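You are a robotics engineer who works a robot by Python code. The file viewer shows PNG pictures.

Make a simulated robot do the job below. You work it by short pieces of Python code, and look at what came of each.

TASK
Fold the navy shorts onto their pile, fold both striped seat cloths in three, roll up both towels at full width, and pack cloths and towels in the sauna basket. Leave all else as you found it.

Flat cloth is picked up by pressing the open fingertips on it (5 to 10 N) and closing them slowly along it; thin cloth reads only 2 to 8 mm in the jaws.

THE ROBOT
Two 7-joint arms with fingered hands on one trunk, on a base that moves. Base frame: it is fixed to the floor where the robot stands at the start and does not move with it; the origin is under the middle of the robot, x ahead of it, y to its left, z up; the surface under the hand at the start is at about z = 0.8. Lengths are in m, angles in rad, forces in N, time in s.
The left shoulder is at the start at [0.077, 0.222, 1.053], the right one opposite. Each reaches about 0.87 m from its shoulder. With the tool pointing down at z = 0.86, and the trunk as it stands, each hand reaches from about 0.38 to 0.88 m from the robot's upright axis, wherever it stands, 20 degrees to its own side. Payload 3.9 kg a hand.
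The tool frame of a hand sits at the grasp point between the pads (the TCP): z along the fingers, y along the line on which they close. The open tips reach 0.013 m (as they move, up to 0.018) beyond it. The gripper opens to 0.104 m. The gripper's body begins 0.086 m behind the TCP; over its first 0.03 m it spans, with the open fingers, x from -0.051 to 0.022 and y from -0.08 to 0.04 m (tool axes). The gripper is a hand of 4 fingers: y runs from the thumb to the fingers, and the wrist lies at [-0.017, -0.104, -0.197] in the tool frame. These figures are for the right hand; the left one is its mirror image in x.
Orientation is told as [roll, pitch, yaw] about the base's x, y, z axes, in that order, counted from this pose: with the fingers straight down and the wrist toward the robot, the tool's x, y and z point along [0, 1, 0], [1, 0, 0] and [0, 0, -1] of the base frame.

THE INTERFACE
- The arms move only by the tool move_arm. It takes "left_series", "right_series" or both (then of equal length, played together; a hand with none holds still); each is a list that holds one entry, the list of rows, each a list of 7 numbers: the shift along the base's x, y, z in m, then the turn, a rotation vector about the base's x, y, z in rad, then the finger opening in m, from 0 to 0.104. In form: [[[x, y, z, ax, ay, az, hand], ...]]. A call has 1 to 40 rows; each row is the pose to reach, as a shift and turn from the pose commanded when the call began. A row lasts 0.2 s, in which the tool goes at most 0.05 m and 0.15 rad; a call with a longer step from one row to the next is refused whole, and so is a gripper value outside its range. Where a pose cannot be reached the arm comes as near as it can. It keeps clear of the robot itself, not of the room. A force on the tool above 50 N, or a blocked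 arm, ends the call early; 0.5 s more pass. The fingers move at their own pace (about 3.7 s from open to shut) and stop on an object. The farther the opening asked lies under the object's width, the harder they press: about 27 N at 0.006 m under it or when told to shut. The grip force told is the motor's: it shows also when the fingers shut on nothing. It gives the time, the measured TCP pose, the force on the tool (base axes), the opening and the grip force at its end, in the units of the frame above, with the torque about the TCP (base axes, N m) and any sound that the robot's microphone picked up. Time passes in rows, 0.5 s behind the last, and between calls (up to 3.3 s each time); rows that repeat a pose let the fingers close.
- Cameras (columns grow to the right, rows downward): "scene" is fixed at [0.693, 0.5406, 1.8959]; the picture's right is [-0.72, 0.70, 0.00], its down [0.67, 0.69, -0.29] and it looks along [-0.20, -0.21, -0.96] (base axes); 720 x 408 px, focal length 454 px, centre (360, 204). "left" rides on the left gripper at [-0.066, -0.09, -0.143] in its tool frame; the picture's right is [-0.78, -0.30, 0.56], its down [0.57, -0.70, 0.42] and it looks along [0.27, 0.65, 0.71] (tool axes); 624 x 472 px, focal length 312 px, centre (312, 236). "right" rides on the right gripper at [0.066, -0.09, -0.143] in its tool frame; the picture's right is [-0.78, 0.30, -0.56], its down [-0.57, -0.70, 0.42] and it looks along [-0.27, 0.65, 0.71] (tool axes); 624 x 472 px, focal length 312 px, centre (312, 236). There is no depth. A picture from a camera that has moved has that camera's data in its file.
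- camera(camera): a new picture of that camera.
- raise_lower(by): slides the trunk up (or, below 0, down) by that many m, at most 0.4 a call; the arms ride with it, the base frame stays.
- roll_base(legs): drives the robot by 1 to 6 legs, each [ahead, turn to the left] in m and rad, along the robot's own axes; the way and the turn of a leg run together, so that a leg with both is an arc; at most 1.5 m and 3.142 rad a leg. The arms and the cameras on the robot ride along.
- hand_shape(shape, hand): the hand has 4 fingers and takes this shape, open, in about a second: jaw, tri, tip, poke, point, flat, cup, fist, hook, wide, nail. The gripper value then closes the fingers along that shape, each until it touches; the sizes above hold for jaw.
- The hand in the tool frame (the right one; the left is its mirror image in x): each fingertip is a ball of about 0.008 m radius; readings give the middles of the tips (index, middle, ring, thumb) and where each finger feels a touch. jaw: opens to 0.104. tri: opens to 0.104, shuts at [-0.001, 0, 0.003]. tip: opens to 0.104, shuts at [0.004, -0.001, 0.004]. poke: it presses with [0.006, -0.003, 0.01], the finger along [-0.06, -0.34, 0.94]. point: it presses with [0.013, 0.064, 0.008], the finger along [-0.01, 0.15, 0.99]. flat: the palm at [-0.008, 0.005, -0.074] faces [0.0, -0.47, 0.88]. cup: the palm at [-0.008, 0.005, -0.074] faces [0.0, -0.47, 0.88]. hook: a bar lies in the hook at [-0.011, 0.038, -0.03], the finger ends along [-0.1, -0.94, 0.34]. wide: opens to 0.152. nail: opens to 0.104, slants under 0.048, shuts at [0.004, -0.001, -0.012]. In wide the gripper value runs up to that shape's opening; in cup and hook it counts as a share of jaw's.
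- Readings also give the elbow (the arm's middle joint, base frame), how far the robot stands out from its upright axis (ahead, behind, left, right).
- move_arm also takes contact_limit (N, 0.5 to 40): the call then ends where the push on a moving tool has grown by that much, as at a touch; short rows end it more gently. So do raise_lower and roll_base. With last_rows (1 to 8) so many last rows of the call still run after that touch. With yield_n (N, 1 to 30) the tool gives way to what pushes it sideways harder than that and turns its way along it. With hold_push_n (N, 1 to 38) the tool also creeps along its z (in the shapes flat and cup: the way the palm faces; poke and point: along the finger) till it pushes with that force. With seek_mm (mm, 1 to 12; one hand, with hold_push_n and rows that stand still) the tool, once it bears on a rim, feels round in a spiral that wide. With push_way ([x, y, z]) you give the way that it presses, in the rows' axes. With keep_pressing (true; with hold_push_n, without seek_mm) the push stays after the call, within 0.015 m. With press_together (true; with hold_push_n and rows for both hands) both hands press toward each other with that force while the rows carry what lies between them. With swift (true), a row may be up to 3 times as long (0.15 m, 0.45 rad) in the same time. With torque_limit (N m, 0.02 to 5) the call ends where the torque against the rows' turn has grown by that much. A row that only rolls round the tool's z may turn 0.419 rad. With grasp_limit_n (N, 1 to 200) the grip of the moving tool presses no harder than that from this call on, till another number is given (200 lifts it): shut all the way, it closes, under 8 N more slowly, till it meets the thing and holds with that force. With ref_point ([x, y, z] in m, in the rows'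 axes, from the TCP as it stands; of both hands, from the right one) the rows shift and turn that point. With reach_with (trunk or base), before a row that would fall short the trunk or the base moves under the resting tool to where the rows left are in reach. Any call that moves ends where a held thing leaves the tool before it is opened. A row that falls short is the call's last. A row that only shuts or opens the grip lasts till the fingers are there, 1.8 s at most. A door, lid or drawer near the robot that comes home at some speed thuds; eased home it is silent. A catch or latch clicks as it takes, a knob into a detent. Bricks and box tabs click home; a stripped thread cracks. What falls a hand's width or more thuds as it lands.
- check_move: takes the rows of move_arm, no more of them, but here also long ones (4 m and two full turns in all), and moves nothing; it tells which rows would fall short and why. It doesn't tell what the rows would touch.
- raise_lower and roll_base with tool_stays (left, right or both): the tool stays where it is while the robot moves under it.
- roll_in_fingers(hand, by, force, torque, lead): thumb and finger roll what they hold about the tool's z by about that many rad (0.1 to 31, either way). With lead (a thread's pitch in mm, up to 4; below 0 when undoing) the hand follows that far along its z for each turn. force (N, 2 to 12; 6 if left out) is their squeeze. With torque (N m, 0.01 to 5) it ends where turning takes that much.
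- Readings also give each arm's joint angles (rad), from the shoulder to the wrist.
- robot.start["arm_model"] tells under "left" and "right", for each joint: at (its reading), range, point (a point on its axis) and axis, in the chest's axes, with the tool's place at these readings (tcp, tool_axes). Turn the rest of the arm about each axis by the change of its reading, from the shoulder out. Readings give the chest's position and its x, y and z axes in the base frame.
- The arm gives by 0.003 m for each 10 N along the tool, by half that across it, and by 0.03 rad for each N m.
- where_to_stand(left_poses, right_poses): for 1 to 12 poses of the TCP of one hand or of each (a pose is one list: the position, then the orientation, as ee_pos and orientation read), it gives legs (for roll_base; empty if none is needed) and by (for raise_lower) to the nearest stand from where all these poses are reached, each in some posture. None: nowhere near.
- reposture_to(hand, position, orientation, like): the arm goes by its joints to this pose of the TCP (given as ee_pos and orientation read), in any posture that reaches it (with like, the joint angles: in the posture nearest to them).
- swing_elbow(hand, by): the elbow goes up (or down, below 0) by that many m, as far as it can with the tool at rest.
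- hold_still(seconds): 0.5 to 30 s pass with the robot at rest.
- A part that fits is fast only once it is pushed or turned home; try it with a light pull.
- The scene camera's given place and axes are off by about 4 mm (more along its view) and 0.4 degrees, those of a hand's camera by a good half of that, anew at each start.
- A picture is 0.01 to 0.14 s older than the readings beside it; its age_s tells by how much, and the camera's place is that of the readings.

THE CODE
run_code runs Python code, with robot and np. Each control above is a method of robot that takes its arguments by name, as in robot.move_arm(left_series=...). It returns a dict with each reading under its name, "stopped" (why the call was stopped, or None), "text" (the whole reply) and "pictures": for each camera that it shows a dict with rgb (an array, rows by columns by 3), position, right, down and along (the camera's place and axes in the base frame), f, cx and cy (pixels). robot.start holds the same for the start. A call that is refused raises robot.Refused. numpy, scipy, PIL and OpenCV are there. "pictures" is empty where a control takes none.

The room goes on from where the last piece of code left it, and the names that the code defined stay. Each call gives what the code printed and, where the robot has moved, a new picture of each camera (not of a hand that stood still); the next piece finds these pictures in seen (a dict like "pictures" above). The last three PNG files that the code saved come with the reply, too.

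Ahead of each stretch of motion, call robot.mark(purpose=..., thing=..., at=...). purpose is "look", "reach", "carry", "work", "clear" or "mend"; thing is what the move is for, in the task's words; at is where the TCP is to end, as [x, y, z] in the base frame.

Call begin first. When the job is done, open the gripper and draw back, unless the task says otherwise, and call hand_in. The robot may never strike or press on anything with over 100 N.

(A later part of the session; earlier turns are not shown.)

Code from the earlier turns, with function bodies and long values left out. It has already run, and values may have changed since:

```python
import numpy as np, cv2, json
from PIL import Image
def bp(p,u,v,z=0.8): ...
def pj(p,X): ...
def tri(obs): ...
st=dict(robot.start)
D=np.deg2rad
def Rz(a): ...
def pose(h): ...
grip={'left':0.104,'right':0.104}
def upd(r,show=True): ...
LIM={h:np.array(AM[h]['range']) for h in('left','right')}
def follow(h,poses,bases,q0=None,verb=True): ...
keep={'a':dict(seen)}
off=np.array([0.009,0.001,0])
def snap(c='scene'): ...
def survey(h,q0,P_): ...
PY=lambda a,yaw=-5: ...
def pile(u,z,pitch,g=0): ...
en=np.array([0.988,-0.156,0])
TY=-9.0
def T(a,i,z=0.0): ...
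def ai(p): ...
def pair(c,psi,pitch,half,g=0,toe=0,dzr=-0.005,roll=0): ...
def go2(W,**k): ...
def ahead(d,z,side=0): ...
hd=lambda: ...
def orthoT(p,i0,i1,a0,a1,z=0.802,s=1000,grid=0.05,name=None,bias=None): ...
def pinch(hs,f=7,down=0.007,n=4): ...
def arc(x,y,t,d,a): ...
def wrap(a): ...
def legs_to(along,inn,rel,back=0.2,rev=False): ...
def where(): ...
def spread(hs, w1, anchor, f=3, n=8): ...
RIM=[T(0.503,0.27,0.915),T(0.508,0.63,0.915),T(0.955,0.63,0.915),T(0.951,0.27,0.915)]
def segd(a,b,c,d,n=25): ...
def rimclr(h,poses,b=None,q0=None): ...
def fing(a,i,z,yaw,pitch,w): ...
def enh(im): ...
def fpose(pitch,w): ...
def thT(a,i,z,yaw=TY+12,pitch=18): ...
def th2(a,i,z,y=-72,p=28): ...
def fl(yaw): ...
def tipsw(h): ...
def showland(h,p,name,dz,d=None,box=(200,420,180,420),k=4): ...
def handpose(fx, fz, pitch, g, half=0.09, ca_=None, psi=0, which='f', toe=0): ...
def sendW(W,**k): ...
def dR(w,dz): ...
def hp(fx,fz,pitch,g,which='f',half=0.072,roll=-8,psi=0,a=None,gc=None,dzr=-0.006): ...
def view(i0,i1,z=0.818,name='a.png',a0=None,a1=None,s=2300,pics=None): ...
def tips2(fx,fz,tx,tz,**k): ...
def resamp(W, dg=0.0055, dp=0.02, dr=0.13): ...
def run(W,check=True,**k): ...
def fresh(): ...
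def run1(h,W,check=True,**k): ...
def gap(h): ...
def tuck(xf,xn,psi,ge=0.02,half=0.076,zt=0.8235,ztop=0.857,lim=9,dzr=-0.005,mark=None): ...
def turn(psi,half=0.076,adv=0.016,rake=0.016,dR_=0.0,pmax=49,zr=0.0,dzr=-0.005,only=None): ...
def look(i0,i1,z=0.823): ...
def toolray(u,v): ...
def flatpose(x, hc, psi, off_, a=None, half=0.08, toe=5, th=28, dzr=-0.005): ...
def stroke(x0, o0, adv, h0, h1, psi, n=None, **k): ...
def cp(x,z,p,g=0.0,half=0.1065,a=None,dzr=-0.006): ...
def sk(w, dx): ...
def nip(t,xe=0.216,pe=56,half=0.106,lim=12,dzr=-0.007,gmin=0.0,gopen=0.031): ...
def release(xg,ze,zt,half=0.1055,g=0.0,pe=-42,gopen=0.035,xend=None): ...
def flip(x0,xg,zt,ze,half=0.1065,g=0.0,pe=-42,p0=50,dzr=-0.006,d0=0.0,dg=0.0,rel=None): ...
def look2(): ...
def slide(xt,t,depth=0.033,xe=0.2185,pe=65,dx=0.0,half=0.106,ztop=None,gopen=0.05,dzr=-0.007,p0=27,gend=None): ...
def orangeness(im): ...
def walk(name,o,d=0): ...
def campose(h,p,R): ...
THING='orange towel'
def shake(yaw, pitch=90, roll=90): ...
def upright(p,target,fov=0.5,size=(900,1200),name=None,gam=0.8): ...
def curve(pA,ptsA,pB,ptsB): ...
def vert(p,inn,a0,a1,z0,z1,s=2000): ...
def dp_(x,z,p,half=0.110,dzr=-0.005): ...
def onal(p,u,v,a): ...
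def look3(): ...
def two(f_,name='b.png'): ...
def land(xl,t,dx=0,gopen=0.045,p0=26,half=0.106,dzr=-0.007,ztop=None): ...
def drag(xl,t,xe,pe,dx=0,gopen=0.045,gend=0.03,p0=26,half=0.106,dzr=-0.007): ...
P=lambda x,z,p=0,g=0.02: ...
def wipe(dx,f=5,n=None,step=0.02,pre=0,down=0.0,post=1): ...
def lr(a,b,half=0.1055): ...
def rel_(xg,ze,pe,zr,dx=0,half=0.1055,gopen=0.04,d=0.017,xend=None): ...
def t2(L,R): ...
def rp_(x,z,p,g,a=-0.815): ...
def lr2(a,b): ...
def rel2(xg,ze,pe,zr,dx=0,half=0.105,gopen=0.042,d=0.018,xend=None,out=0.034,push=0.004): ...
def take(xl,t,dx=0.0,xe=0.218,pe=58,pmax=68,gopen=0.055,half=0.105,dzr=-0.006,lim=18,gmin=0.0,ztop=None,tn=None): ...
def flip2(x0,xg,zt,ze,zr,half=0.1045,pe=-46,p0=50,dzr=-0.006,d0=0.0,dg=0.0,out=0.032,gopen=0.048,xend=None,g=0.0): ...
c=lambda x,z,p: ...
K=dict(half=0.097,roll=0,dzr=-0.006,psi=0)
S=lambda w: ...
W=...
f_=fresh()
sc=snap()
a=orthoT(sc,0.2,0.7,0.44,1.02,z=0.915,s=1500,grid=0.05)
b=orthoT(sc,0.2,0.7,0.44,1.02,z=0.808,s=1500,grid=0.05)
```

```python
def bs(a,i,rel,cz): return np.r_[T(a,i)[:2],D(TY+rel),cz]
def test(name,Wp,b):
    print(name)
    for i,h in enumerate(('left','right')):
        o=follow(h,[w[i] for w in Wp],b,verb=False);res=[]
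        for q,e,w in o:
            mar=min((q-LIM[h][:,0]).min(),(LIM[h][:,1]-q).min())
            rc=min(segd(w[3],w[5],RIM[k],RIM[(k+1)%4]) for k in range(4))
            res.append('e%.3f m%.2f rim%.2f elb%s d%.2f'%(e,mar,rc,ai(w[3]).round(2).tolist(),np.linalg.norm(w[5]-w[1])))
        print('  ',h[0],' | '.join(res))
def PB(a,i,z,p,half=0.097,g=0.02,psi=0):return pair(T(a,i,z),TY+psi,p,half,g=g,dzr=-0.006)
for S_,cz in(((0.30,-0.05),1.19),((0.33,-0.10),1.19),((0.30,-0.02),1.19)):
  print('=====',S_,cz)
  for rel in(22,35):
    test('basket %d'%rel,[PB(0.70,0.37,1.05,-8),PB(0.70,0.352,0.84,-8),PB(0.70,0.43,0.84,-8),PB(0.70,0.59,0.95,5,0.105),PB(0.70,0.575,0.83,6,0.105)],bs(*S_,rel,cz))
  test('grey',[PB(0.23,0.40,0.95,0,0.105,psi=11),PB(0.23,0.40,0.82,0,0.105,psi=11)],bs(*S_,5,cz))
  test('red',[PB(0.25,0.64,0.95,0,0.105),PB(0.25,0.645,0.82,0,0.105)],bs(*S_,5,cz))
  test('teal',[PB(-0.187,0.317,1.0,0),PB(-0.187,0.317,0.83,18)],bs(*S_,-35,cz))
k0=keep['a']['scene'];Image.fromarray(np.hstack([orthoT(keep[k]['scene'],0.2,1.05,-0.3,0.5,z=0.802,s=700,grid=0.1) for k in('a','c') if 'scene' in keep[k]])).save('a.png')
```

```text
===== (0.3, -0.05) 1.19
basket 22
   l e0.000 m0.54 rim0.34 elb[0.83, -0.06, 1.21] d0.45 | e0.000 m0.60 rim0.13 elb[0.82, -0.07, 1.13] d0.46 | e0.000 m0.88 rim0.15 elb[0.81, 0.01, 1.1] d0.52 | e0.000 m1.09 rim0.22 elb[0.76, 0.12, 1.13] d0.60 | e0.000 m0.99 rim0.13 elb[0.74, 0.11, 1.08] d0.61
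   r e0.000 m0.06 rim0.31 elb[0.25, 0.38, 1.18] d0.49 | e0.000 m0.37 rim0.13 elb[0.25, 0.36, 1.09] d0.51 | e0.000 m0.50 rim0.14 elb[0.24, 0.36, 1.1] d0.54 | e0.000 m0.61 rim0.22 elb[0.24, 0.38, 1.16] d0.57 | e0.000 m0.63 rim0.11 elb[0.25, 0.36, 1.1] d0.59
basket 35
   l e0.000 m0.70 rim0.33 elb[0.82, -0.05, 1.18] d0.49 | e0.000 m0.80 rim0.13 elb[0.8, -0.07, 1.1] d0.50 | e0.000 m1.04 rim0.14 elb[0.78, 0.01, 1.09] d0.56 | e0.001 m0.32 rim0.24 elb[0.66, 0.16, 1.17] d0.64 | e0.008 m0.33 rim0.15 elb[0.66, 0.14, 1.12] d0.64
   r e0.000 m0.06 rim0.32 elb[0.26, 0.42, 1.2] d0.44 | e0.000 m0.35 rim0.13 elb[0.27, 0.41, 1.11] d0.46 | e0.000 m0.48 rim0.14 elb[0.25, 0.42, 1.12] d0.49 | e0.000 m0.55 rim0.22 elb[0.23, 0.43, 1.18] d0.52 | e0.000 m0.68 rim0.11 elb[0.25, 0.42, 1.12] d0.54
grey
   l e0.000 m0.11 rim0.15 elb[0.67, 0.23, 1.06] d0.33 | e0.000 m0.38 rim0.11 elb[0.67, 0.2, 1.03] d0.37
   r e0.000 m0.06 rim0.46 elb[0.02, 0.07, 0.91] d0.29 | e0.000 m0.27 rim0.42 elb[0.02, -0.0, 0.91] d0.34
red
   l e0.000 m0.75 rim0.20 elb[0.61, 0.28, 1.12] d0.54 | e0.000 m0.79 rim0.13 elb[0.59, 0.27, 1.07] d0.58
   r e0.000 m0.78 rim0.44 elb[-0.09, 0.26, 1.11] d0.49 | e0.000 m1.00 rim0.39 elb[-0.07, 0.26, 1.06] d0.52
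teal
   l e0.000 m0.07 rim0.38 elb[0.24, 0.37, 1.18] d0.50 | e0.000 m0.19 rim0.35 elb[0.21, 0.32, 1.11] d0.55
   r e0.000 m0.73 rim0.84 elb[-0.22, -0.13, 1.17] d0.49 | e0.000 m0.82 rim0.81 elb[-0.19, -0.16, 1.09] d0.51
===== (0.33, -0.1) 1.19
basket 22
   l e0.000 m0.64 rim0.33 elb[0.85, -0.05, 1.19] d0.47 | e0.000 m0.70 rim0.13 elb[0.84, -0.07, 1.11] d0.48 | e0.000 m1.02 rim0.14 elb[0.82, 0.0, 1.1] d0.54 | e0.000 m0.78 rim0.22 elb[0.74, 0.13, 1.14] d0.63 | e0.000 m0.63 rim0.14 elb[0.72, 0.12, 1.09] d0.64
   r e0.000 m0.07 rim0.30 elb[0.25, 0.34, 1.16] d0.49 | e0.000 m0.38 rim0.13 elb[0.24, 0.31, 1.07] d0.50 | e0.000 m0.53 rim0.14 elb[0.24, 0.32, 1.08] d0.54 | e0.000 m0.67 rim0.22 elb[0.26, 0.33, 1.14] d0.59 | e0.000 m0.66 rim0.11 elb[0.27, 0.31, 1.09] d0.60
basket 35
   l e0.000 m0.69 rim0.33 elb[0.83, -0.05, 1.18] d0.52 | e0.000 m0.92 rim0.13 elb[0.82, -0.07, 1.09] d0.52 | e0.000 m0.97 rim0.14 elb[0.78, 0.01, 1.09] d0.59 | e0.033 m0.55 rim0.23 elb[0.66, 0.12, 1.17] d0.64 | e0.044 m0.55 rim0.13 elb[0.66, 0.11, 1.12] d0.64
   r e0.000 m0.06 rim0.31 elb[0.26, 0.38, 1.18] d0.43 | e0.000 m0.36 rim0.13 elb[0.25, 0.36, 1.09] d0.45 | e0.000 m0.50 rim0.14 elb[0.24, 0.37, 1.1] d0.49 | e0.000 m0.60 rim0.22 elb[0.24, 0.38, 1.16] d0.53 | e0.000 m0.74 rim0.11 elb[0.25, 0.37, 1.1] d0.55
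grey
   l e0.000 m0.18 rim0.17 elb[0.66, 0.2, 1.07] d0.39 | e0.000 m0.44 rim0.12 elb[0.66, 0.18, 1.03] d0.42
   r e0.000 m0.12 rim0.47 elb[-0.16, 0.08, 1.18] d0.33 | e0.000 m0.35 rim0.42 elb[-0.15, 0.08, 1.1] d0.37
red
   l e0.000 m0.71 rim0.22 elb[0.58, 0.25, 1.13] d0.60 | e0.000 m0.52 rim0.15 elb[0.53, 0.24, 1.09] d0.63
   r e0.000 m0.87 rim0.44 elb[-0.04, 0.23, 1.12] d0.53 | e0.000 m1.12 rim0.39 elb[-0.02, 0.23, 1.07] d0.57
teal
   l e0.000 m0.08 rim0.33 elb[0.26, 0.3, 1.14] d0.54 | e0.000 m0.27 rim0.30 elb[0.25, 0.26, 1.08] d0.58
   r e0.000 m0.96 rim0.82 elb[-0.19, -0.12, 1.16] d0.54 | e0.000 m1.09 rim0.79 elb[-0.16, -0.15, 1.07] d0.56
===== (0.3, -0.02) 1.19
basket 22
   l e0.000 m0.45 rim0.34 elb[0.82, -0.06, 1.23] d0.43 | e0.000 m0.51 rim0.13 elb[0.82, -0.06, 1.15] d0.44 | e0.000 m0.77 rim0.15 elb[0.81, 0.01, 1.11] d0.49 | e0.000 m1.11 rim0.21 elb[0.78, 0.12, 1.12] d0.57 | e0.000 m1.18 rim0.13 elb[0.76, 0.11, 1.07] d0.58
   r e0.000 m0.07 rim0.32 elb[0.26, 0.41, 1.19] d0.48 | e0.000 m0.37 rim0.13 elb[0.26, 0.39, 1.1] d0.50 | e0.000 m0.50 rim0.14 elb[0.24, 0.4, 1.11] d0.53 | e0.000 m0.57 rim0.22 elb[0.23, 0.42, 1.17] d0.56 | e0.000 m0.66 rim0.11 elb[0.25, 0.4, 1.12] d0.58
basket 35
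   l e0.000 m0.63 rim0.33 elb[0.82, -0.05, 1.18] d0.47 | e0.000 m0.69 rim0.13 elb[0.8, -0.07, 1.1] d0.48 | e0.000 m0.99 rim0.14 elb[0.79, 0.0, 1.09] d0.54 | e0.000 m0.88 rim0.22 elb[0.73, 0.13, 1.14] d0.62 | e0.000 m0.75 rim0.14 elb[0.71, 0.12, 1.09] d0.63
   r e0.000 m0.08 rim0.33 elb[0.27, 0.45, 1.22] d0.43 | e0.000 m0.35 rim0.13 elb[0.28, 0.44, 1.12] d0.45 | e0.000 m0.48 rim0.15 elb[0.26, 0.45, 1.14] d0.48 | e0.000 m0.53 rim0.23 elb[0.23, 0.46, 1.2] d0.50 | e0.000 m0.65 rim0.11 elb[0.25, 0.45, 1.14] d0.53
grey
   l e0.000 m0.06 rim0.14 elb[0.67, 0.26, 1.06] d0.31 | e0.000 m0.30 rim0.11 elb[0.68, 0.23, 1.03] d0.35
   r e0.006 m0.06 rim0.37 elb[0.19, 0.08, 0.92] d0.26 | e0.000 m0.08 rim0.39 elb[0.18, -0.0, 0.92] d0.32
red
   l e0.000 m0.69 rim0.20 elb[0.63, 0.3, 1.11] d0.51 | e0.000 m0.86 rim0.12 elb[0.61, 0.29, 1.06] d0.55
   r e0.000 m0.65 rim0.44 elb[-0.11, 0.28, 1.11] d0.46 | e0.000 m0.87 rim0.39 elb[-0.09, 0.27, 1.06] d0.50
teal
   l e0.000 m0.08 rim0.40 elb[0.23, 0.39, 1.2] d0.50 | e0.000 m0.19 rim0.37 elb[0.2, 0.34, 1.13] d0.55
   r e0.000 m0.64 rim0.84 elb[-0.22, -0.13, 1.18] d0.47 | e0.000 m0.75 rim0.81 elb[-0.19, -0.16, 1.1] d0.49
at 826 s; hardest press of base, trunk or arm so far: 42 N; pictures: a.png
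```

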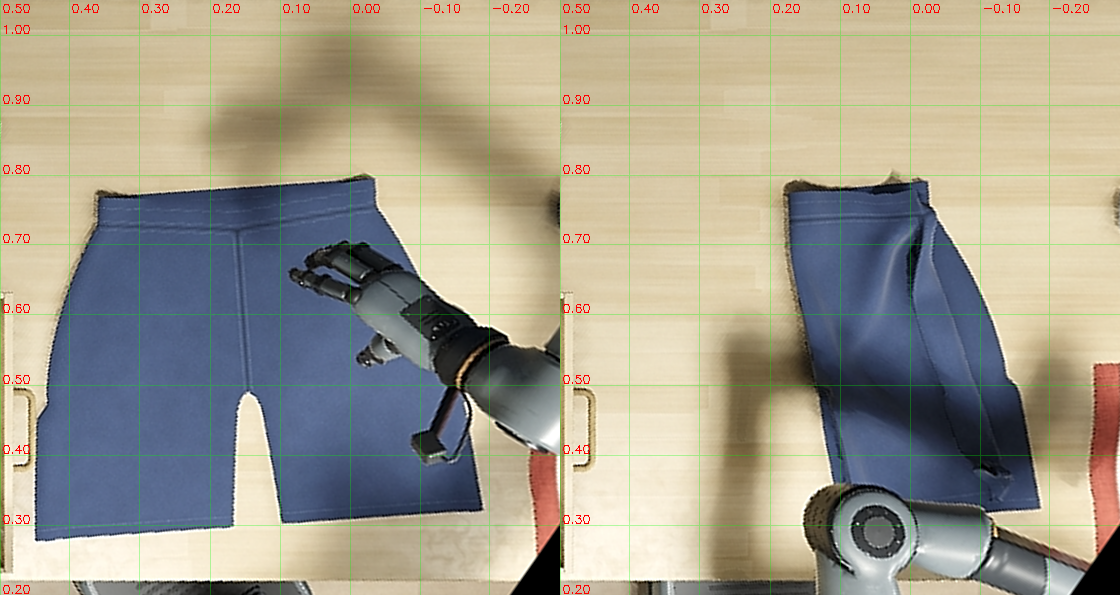

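```python
import inspect
f_=fresh();two(f_,'b.png');Image.fromarray(f_['scene']['rgb']).resize((1440,816),Image.BICUBIC).save('a.png')
where();print(ai(pose('left')[0]),ai(pose('right')[0]),grip)
print([ai(r).round(3) for r in RIM])
```

```text
base [-0.706 -0.219] rel -0.2 chest 1.1365 elbows [-0.292  0.063  1.046] [-1.121  0.053  1.031]
[-0.615  0.331  0.896] [-0.809  0.339  0.89 ] {'left': 0.05900000000000001, 'right': 0.05900000000000001}
[array([0.503, 0.27 , 0.915]), array([0.508, 0.63 , 0.915]), array([0.955, 0.63 , 0.915]), array([0.951, 0.27 , 0.915])]
at 826 s; hardest press of base, trunk or arm so far: 42 N; pictures: b.png, a.png
```

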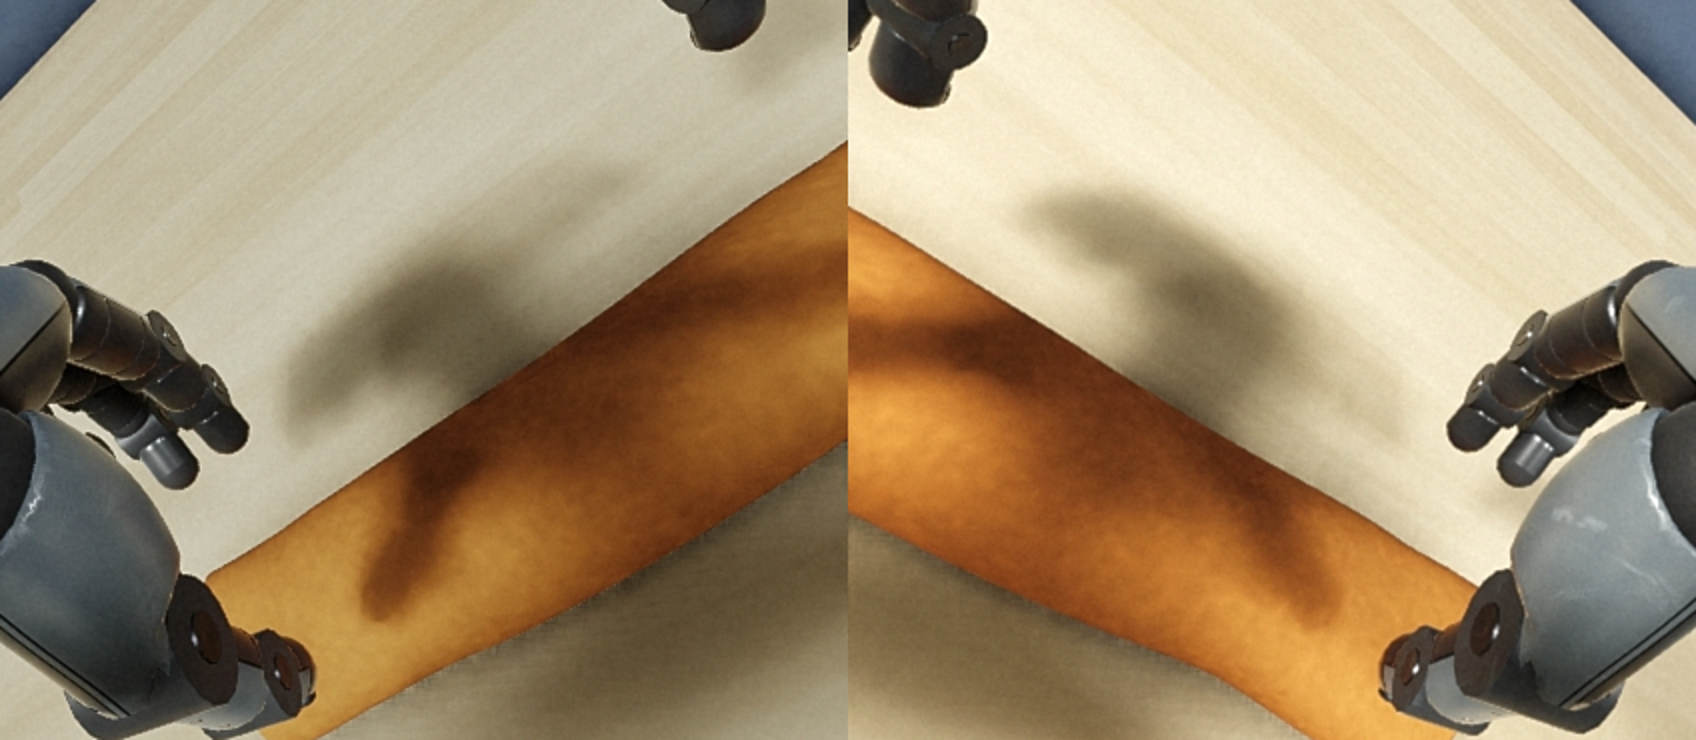

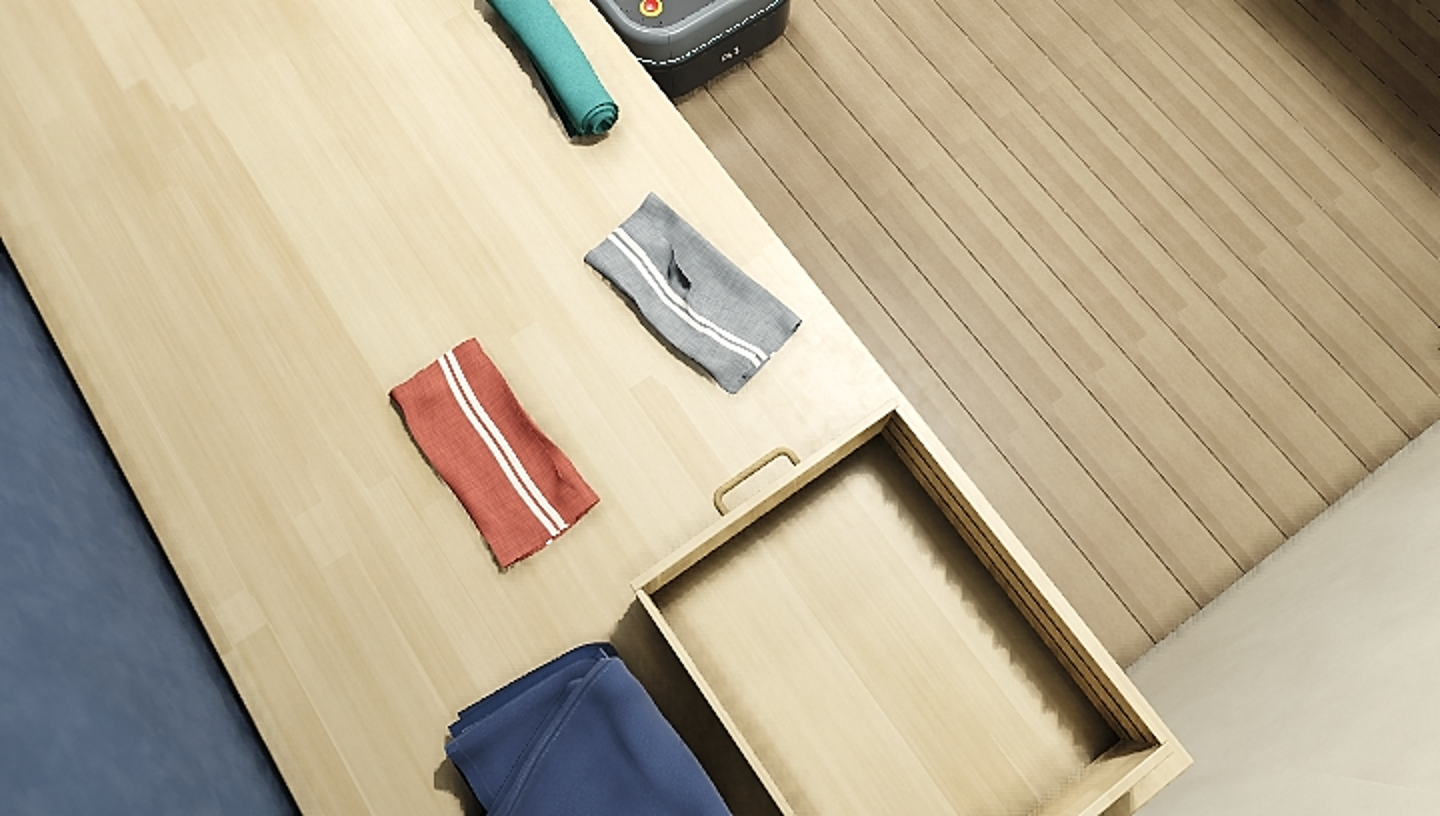

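```python
K=dict(half=0.097,roll=0,dzr=-0.006,psi=0);c=0.3245
W=[tips2(c+0.034,0.872,c-0.052,0.852,**K),tips2(c+0.034,0.849,c-0.048,0.8195,**K),tips2(c+0.022,0.833,c-0.023,0.819,**K)]
for w in W:print(ai(w[0][0]),ai(w[1][0]),round(w[0][2],3))
robot.mark(purpose='reach',thing='orange towel',at=[float(x) for x in W[-1][0][0]])
r=run(W,grasp_limit_n=8,dp=0.015)
print([round(gap(h),4) for h in('left','right')])
f_=fresh();two(f_,'b.png')
```

```text
[-0.615  0.315  0.866] [-0.809  0.315  0.86 ] 0.071
[-0.615  0.317  0.838] [-0.809  0.317  0.832] 0.07
[-0.615  0.323  0.83 ] [-0.809  0.323  0.824] 0.03
t 828.4 stopped: None base [-0.3265, -0.6626, -0.161] chest z 1.1372
  left [0.2227, -0.658, 0.8315] [  0. -17.  -9.] F [-0.5, -1.5, 1.8] w 0.0344 g 7.6
  right [0.1913, -0.8497, 0.8246] [ -0. -17.  -9.] F [1.0, 1.2, 1.0] w 0.0334 g 8.5
[0.0367, 0.0331]
at 829 s; hardest press of base, trunk or arm so far: 42 N; pictures: scene, right, left, b.png
```

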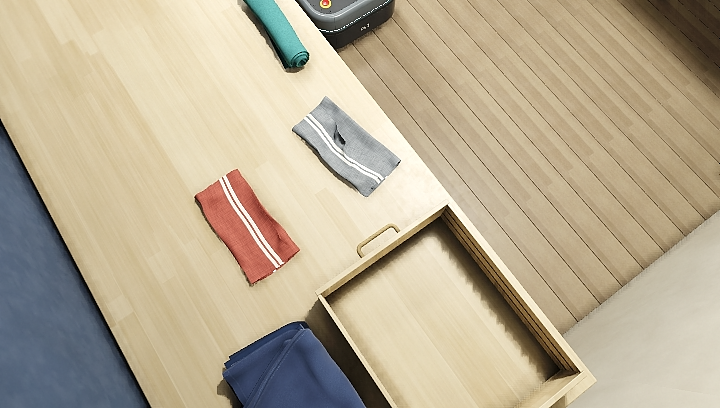

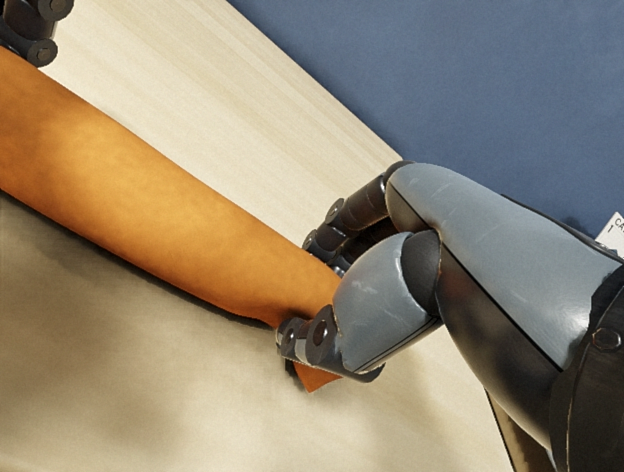

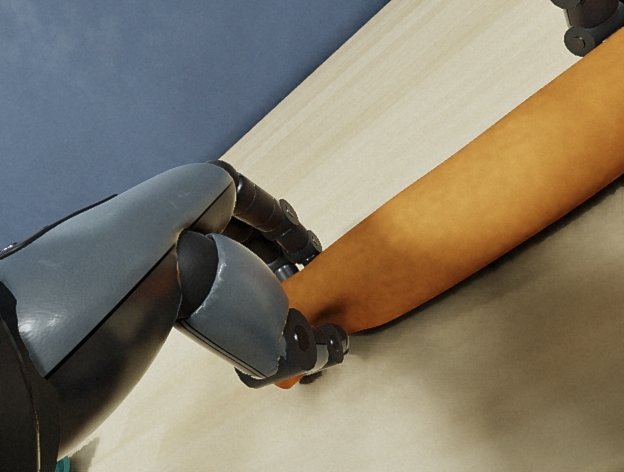

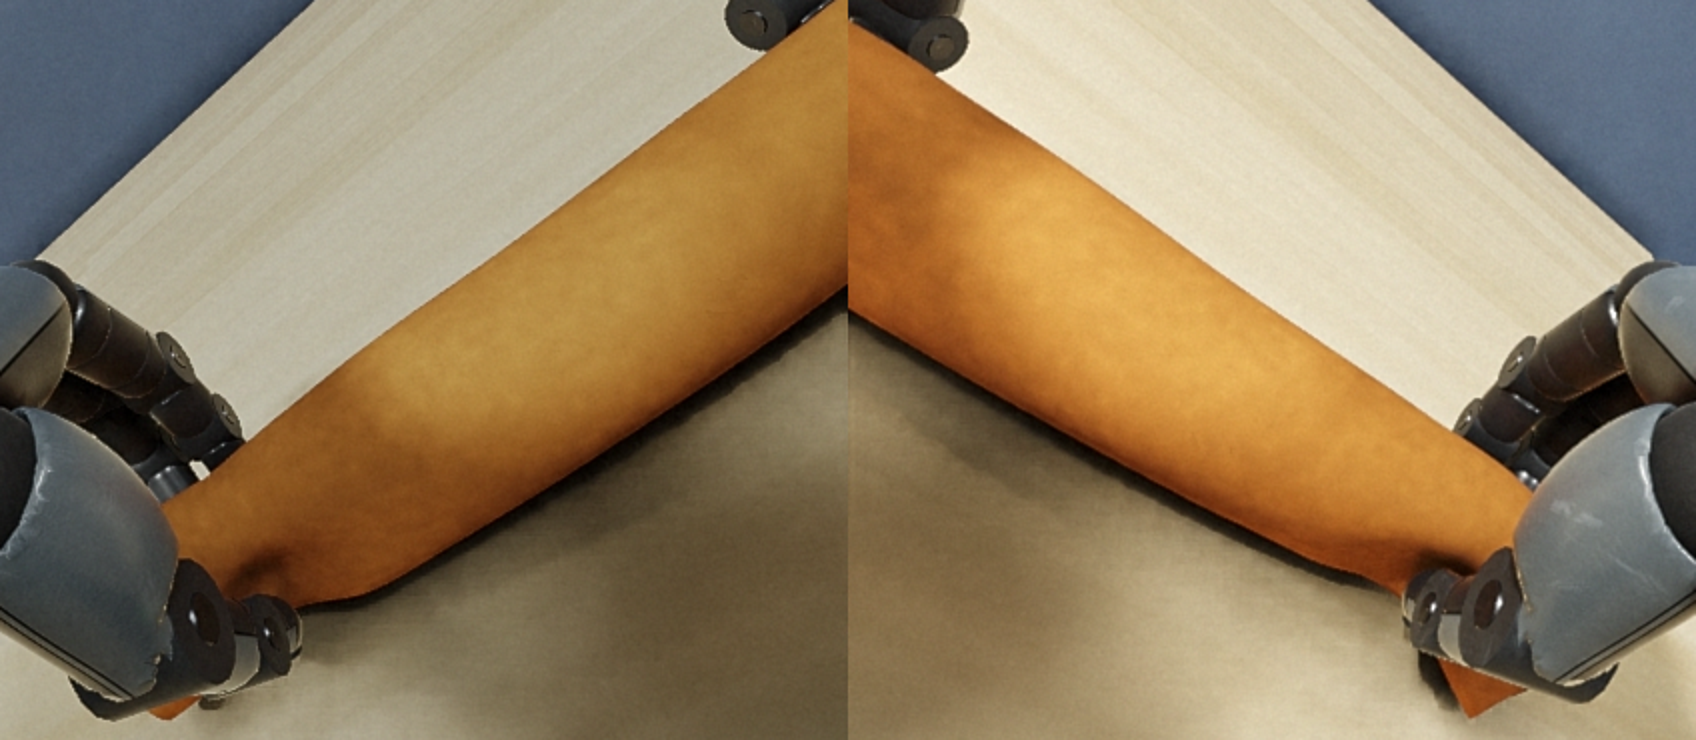

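```python
r=upd(robot.move_arm(left_series=[[[0,0,0,0,0,0,0.02],[0,0,0,0,0,0,0.013],[0,0,0,0,0,0,0.013]]],right_series=[[[0,0,0,0,0,0,0.02],[0,0,0,0,0,0,0.013],[0,0,0,0,0,0,0.013]]],grasp_limit_n=8))
grip['left']=grip['right']=0.013
print([round(gap(h),4) for h in('left','right')]);print([l for l in r['text'].split('\n') if 'touch' in l])
f_=fresh();two(f_,'b.png')
```

```text
t 830.3 stopped: None base [-0.3265, -0.6626, -0.161] chest z 1.1372
  left [0.2232, -0.6585, 0.832] [  0. -17.  -9.] F [0.3, -2.8, 2.9] w 0.0235 g 7.7
  right [0.1921, -0.85, 0.8254] [ -0. -17.  -9.] F [2.0, 2.0, 2.2] w 0.0225 g 8.6
[0.0217, 0.0199]
[]
at 830 s; hardest press of base, trunk or arm so far: 42 N; pictures: scene, right, left, b.png
```

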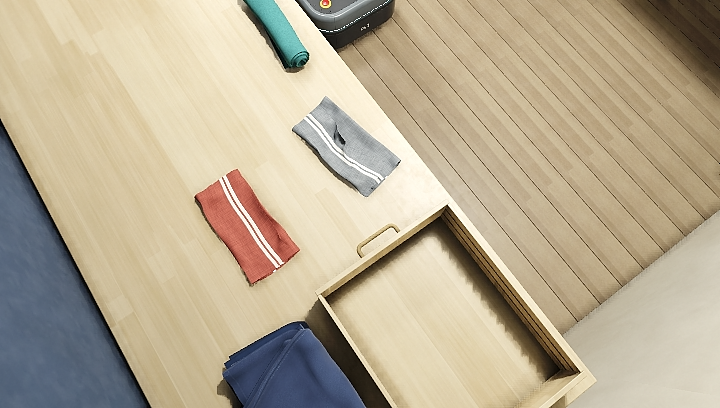

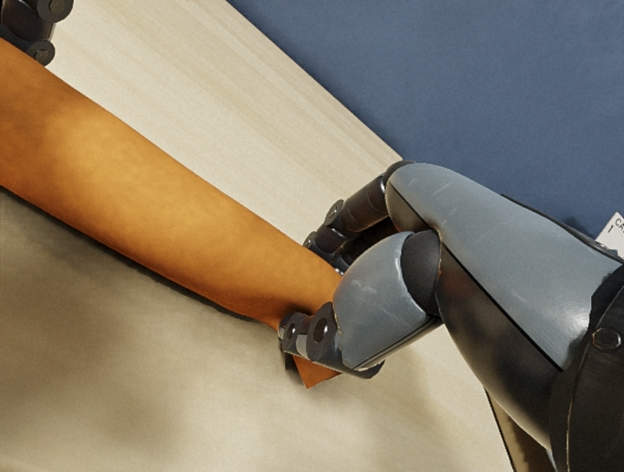

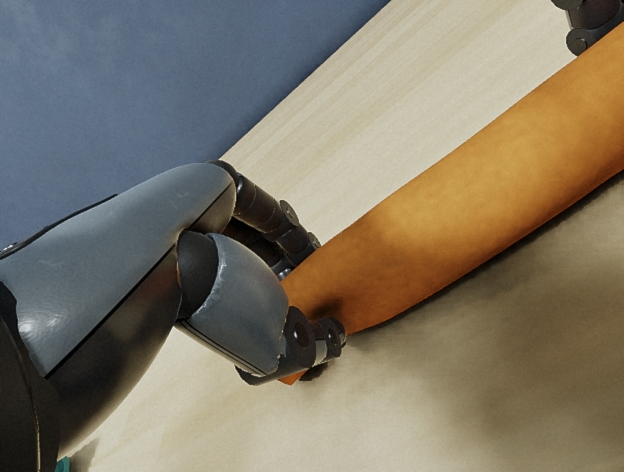

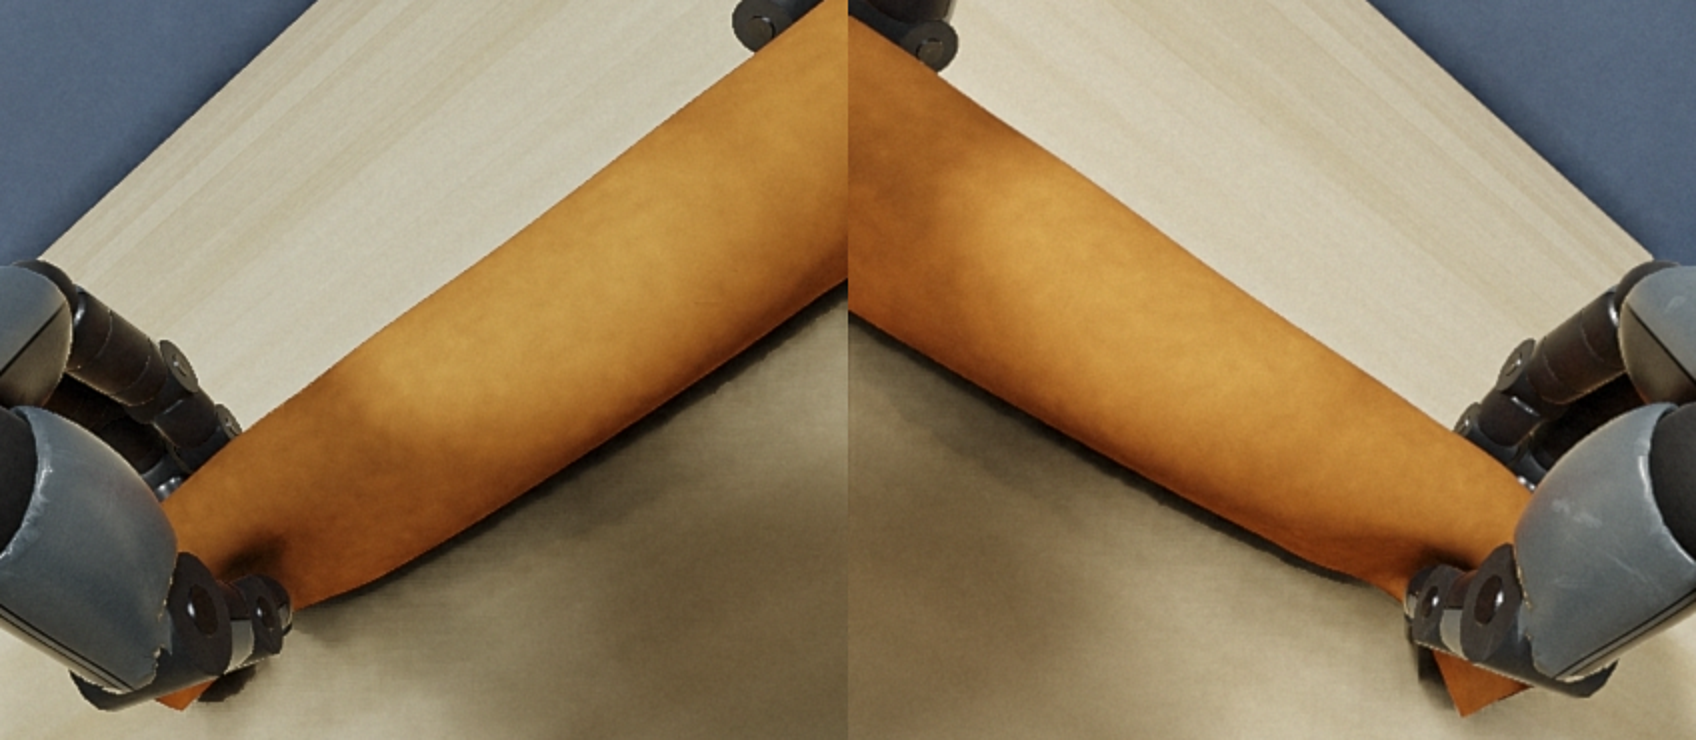

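```python
for (a,i,rel) in[(0.32,-0.08,22),(0.33,-0.06,25),(0.36,-0.07,22)]:
    b=bs(a,i,rel,1.19)
    x,y,t=b[:3];cc=np.array([x+0.52*np.cos(t),y+0.52*np.sin(t),1.055])
    W0=pair(cc,TY+rel,0,0.097,g=0.013,dzr=-0.006)
    print('=====',a,i,rel)
    # start posture: emulate by following from the present joints
    test('orange',[W0,PB(0.66,0.37,1.02,-4),PB(0.70,0.365,0.93,-8),PB(0.70,0.36,0.84,-8),PB(0.70,0.35,0.835,-12,g=0.07)],b)
    test('cloth far',[W0,PB(0.70,0.47,1.06,0,half=0.105),PB(0.70,0.48,0.93,0,half=0.105),PB(0.70,0.58,0.84,8,half=0.105)],b)
```

```text
===== 0.32 -0.08 22
orange
   l e0.000 m0.18 rim0.31 elb[0.82, 0.03, 1.14] d0.35 | e0.000 m0.45 rim0.30 elb[0.84, -0.06, 1.17] d0.43 | e0.000 m0.60 rim0.22 elb[0.84, -0.06, 1.14] d0.46 | e0.000 m0.68 rim0.14 elb[0.83, -0.06, 1.1] d0.47 | e0.000 m0.70 rim0.14 elb[0.83, -0.06, 1.1] d0.48
   r e0.000 m0.19 rim0.36 elb[0.04, 0.34, 1.12] d0.35 | e0.000 m0.06 rim0.29 elb[0.21, 0.36, 1.14] d0.44 | e0.000 m0.24 rim0.21 elb[0.24, 0.35, 1.11] d0.49 | e0.000 m0.39 rim0.13 elb[0.24, 0.33, 1.08] d0.51 | e0.000 m0.40 rim0.13 elb[0.24, 0.33, 1.08] d0.51
cloth far
   l e0.000 m0.18 rim0.31 elb[0.82, 0.03, 1.14] d0.35 | e0.000 m0.81 rim0.31 elb[0.83, 0.02, 1.17] d0.52 | e0.000 m0.98 rim0.21 elb[0.82, 0.02, 1.12] d0.53 | e0.000 m0.85 rim0.14 elb[0.74, 0.11, 1.08] d0.62
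   r e0.000 m0.19 rim0.36 elb[0.04, 0.34, 1.12] d0.35 | e0.000 m0.15 rim0.30 elb[0.24, 0.36, 1.15] d0.51 | e0.000 m0.37 rim0.20 elb[0.23, 0.34, 1.1] d0.52 | e0.000 m0.65 rim0.11 elb[0.26, 0.33, 1.08] d0.59
===== 0.33 -0.06 25
orange
   l e0.000 m0.18 rim0.31 elb[0.84, 0.02, 1.14] d0.35 | e0.000 m0.40 rim0.30 elb[0.85, -0.06, 1.16] d0.41 | e0.000 m0.55 rim0.22 elb[0.85, -0.06, 1.13] d0.45 | e0.000 m0.64 rim0.14 elb[0.84, -0.06, 1.1] d0.46 | e0.000 m0.65 rim0.14 elb[0.84, -0.06, 1.1] d0.47
   r e0.000 m0.19 rim0.35 elb[0.07, 0.38, 1.12] d0.35 | e0.000 m0.07 rim0.29 elb[0.22, 0.4, 1.17] d0.41 | e0.000 m0.24 rim0.22 elb[0.25, 0.38, 1.13] d0.46 | e0.000 m0.38 rim0.13 elb[0.25, 0.37, 1.1] d0.48 | e0.000 m0.40 rim0.13 elb[0.25, 0.37, 1.09] d0.48
cloth far
   l e0.000 m0.18 rim0.31 elb[0.84, 0.02, 1.14] d0.35 | e0.000 m0.80 rim0.30 elb[0.84, 0.03, 1.16] d0.51 | e0.000 m0.92 rim0.21 elb[0.83, 0.02, 1.11] d0.52 | e0.000 m0.95 rim0.13 elb[0.76, 0.11, 1.08] d0.61
   r e0.000 m0.19 rim0.35 elb[0.07, 0.38, 1.12] d0.35 | e0.000 m0.07 rim0.30 elb[0.24, 0.39, 1.14] d0.48 | e0.000 m0.29 rim0.20 elb[0.23, 0.38, 1.09] d0.49 | e0.000 m0.66 rim0.11 elb[0.24, 0.36, 1.08] d0.56
===== 0.36 -0.07 22
orange
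   l e0.000 m0.18 rim0.30 elb[0.86, 0.04, 1.14] d0.35 | e0.000 m0.34 rim0.30 elb[0.88, -0.05, 1.16] d0.40 | e0.000 m0.48 rim0.22 elb[0.88, -0.06, 1.14] d0.43 | e0.000 m0.57 rim0.14 elb[0.87, -0.06, 1.1] d0.45 | e0.000 m0.58 rim0.14 elb[0.87, -0.06, 1.1] d0.45
   r e0.000 m0.19 rim0.34 elb[0.08, 0.35, 1.12] d0.35 | e0.000 m0.07 rim0.29 elb[0.22, 0.38, 1.16] d0.40 | e0.000 m0.23 rim0.22 elb[0.24, 0.37, 1.12] d0.45 | e0.000 m0.38 rim0.13 elb[0.25, 0.36, 1.09] d0.47 | e0.000 m0.40 rim0.13 elb[0.24, 0.35, 1.08] d0.47
cloth far
   l e0.000 m0.18 rim0.30 elb[0.86, 0.04, 1.14] d0.35 | e0.000 m0.77 rim0.30 elb[0.87, 0.03, 1.16] d0.49 | e0.000 m0.85 rim0.21 elb[0.86, 0.03, 1.11] d0.51 | e0.000 m1.04 rim0.13 elb[0.79, 0.1, 1.07] d0.60
   r e0.000 m0.19 rim0.34 elb[0.08, 0.35, 1.12] d0.35 | e0.000 m0.10 rim0.30 elb[0.24, 0.37, 1.14] d0.48 | e0.000 m0.32 rim0.20 elb[0.23, 0.36, 1.09] d0.49 | e0.000 m0.69 rim0.11 elb[0.25, 0.35, 1.07] d0.56
at 830 s; hardest press of base, trunk or arm so far: 42 N; pictures: none, as the robot has not moved
```

```python
W=[PB(-0.712,0.323,0.86,16,g=0.013),PB(-0.712,0.318,0.93,9,g=0.013),PB(-0.710,0.312,0.995,2,g=0.013)]
robot.mark(purpose='carry',thing='orange towel',at=[float(x) for x in W[-1][0][0]])
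r=go2(W,step=0.025,check=True)
print([round(gap(h),4) for h in('left','right')]);where()
f_=fresh();two(f_,'b.png')
```

```text
t 832.5 stopped: None base [-0.3265, -0.6626, -0.161] chest z 1.1369
  left [0.2121, -0.6542, 0.993] [ 0. -2. -9.] F [-0.2, -1.6, 0.0] w 0.0204 g 7.8
  right [0.1825, -0.8453, 0.9883] [ 0. -2. -9.] F [1.3, 1.6, -0.7] w 0.0172 g 8.5
[0.0194, 0.0185]
base [-0.706 -0.219] rel -0.2 chest 1.1369 elbows [-0.289  0.073  1.078] [-1.126  0.065  1.063]
at 833 s; hardest press of base, trunk or arm so far: 42 N; pictures: scene, right, left, b.png
```

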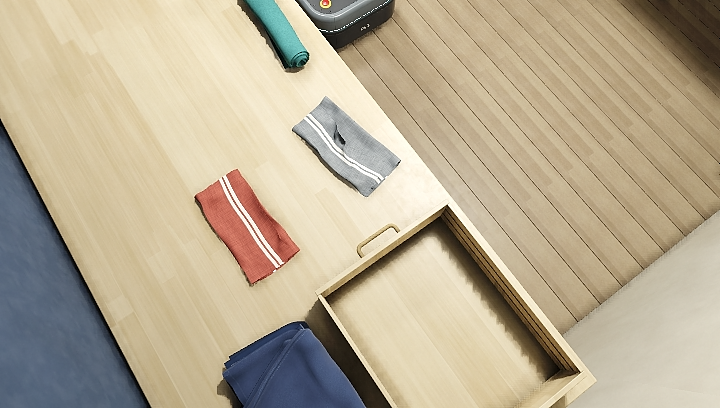

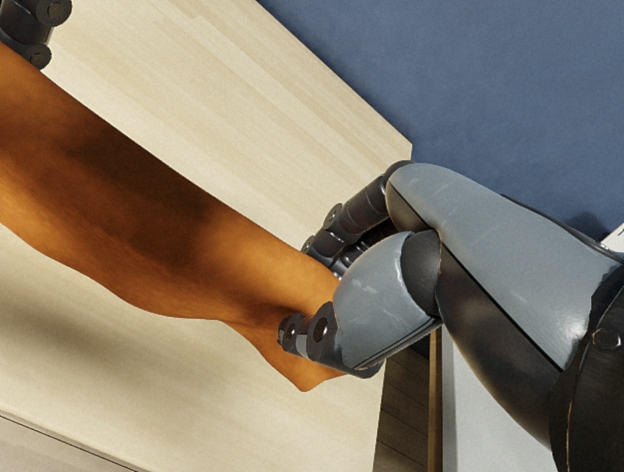

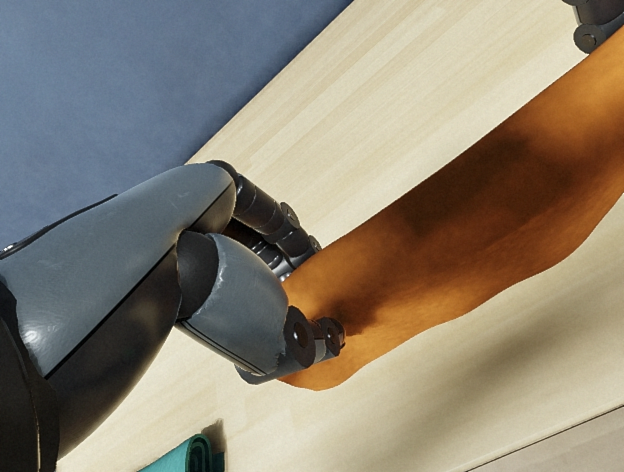

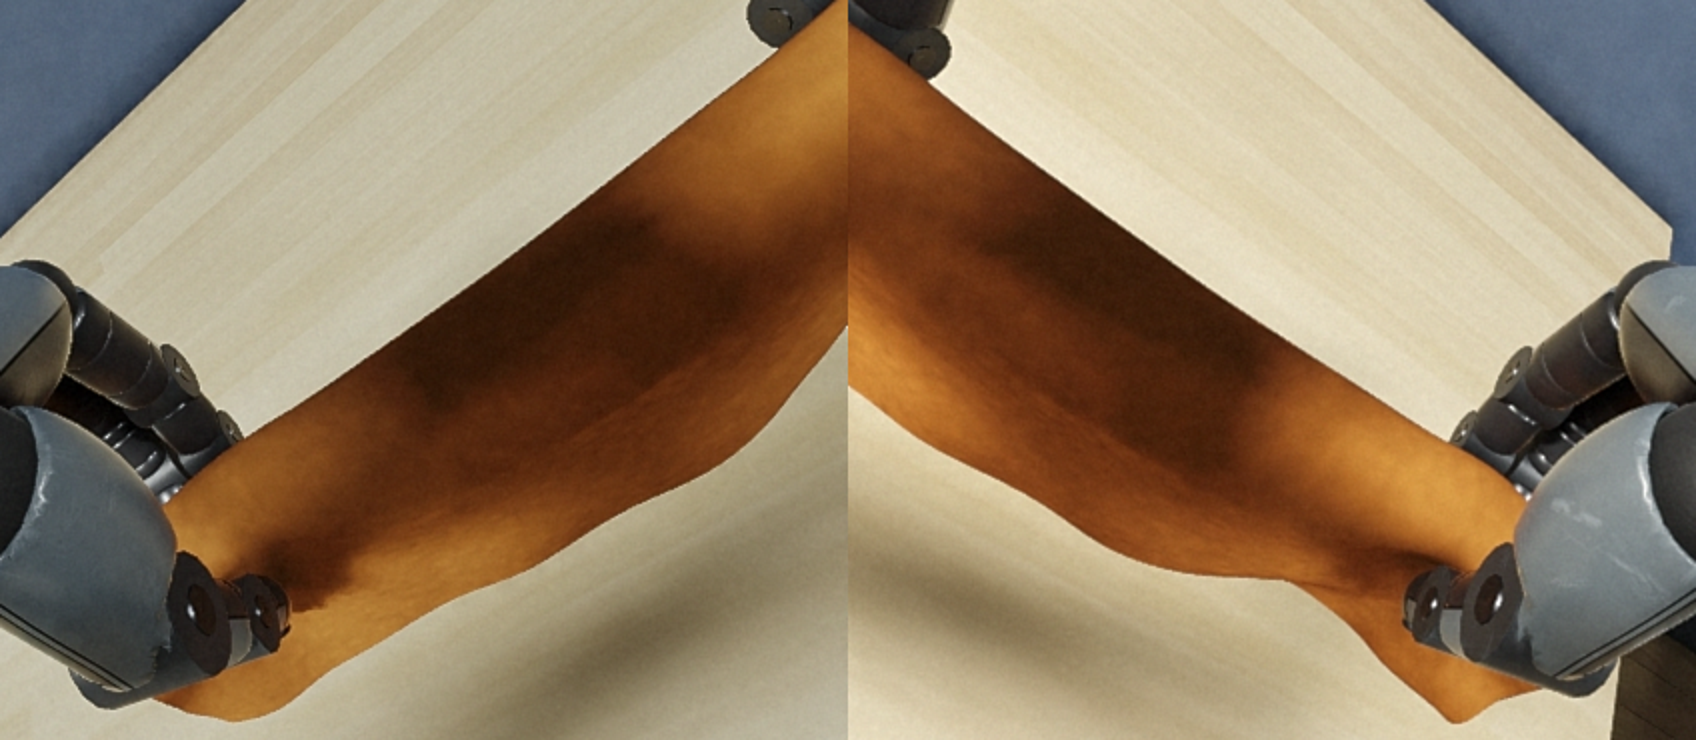

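```python
f_=fresh();where();print(st['time_s'] if 'time_s' in st else None,ai(pose('left')[0]),ai(pose('right')[0]),grip)
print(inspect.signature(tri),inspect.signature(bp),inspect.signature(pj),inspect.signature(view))
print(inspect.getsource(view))
# hanging hem: intersect silhouette rays with the vertical plane under the thumbs
def onplane(p,u,v,inn):
    d=np.array(p['along'])+(u-p['cx'])/p['f']*np.array(p['right'])+(v-p['cy'])/p['f']*np.array(p['down']);o=np.array(p['position'])
    s=(inn-o@en)/(d@en);return ai(o+s*d)
for h,pts in(('left',[(320,390),(400,342),(465,315),(570,258),(620,195)]),('right',[(303,390),(220,320),(150,315),(90,277),(30,245)])):
    for inn in(0.29,0.305):
        print(h,inn,[onplane(f_[h],u,v,inn).tolist() for u,v in pts])
print(legs_to(0.33,-0.075,22,back=0.0))
print({k:st[k] for k in st if 'stand' in k or 'out' in k})
```

```text
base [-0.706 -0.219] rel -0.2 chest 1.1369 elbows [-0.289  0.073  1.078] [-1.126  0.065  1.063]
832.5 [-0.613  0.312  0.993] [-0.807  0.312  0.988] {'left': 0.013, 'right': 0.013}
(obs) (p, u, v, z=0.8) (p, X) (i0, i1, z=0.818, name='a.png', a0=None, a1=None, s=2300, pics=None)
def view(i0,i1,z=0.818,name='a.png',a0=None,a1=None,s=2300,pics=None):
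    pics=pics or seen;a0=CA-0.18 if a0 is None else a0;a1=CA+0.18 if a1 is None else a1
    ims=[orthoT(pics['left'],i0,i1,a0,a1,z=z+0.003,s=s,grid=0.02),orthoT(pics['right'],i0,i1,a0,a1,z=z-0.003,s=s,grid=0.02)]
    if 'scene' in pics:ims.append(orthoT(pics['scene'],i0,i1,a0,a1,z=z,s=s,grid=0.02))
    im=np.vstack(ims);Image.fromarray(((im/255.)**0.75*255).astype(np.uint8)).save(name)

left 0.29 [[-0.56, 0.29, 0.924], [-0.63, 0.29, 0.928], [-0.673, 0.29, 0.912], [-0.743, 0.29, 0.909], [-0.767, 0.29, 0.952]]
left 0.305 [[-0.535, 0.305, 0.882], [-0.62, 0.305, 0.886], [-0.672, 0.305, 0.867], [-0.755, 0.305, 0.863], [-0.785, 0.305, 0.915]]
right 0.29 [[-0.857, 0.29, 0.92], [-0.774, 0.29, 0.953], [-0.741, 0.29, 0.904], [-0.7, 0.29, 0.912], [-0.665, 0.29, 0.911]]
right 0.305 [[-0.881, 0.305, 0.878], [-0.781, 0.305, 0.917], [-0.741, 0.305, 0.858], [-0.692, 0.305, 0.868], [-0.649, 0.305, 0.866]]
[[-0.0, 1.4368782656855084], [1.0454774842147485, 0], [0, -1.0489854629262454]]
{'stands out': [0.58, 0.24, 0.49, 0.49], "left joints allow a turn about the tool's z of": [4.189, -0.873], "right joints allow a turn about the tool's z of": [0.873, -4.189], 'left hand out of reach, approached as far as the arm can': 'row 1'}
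at 833 s; hardest press of base, trunk or arm so far: 42 N; pictures: none, as the robot has not moved
```

```python
robot.mark(purpose='carry',thing='orange towel',at=[float(x) for x in T(0.797,0.36,0.84)])
r=upd(robot.raise_lower(by=0.055),False)
a0,i0=ai(st['robot x, y, heading'][:2]);rel=hd()-TY
th=D(68);Rr=(-0.075-i0)/(1-np.cos(th));legs=[[0,float(D(90-rel))],[float(0.33-a0-Rr*np.sin(th)),0],[float(Rr*th),float(-th)]]
print(legs)
r=upd(robot.roll_base(legs=legs));where()
print([round(gap(h),4) for h in('left','right')],ai(pose('left')[0]),ai(pose('right')[0]))
f_=fresh();two(f_,'b.png');Image.fromarray(f_['scene']['rgb']).resize((1440,816),Image.BICUBIC).save('a.png')
```

```text
[[0, 1.574716694115407], [0.8225112205341655, 0], [0.27327221322776424, -1.1868238913561442]]
t 845.5 stopped: None base [-0.0052, 0.3298, 0.209] chest z 1.1916
  left [0.4905, 0.5332, 1.0478] [ 0. -2. 12.] F [0.3, -1.4, -0.2] w 0.0202 g 7.7
  right [0.5308, 0.3434, 1.0427] [ 0. -2. 12.] F [0.4, 1.6, -0.9] w 0.0168 g 8.2
base [ 0.325 -0.057] rel 21.0 chest 1.1916 elbows [0.823 0.061 1.136] [0.036 0.354 1.118]
[0.018, 0.018] [0.603 0.401 1.048] [0.422 0.471 1.043]
at 846 s; hardest press of base, trunk or arm so far: 42 N; pictures: scene, right, left, b.png, a.png
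```

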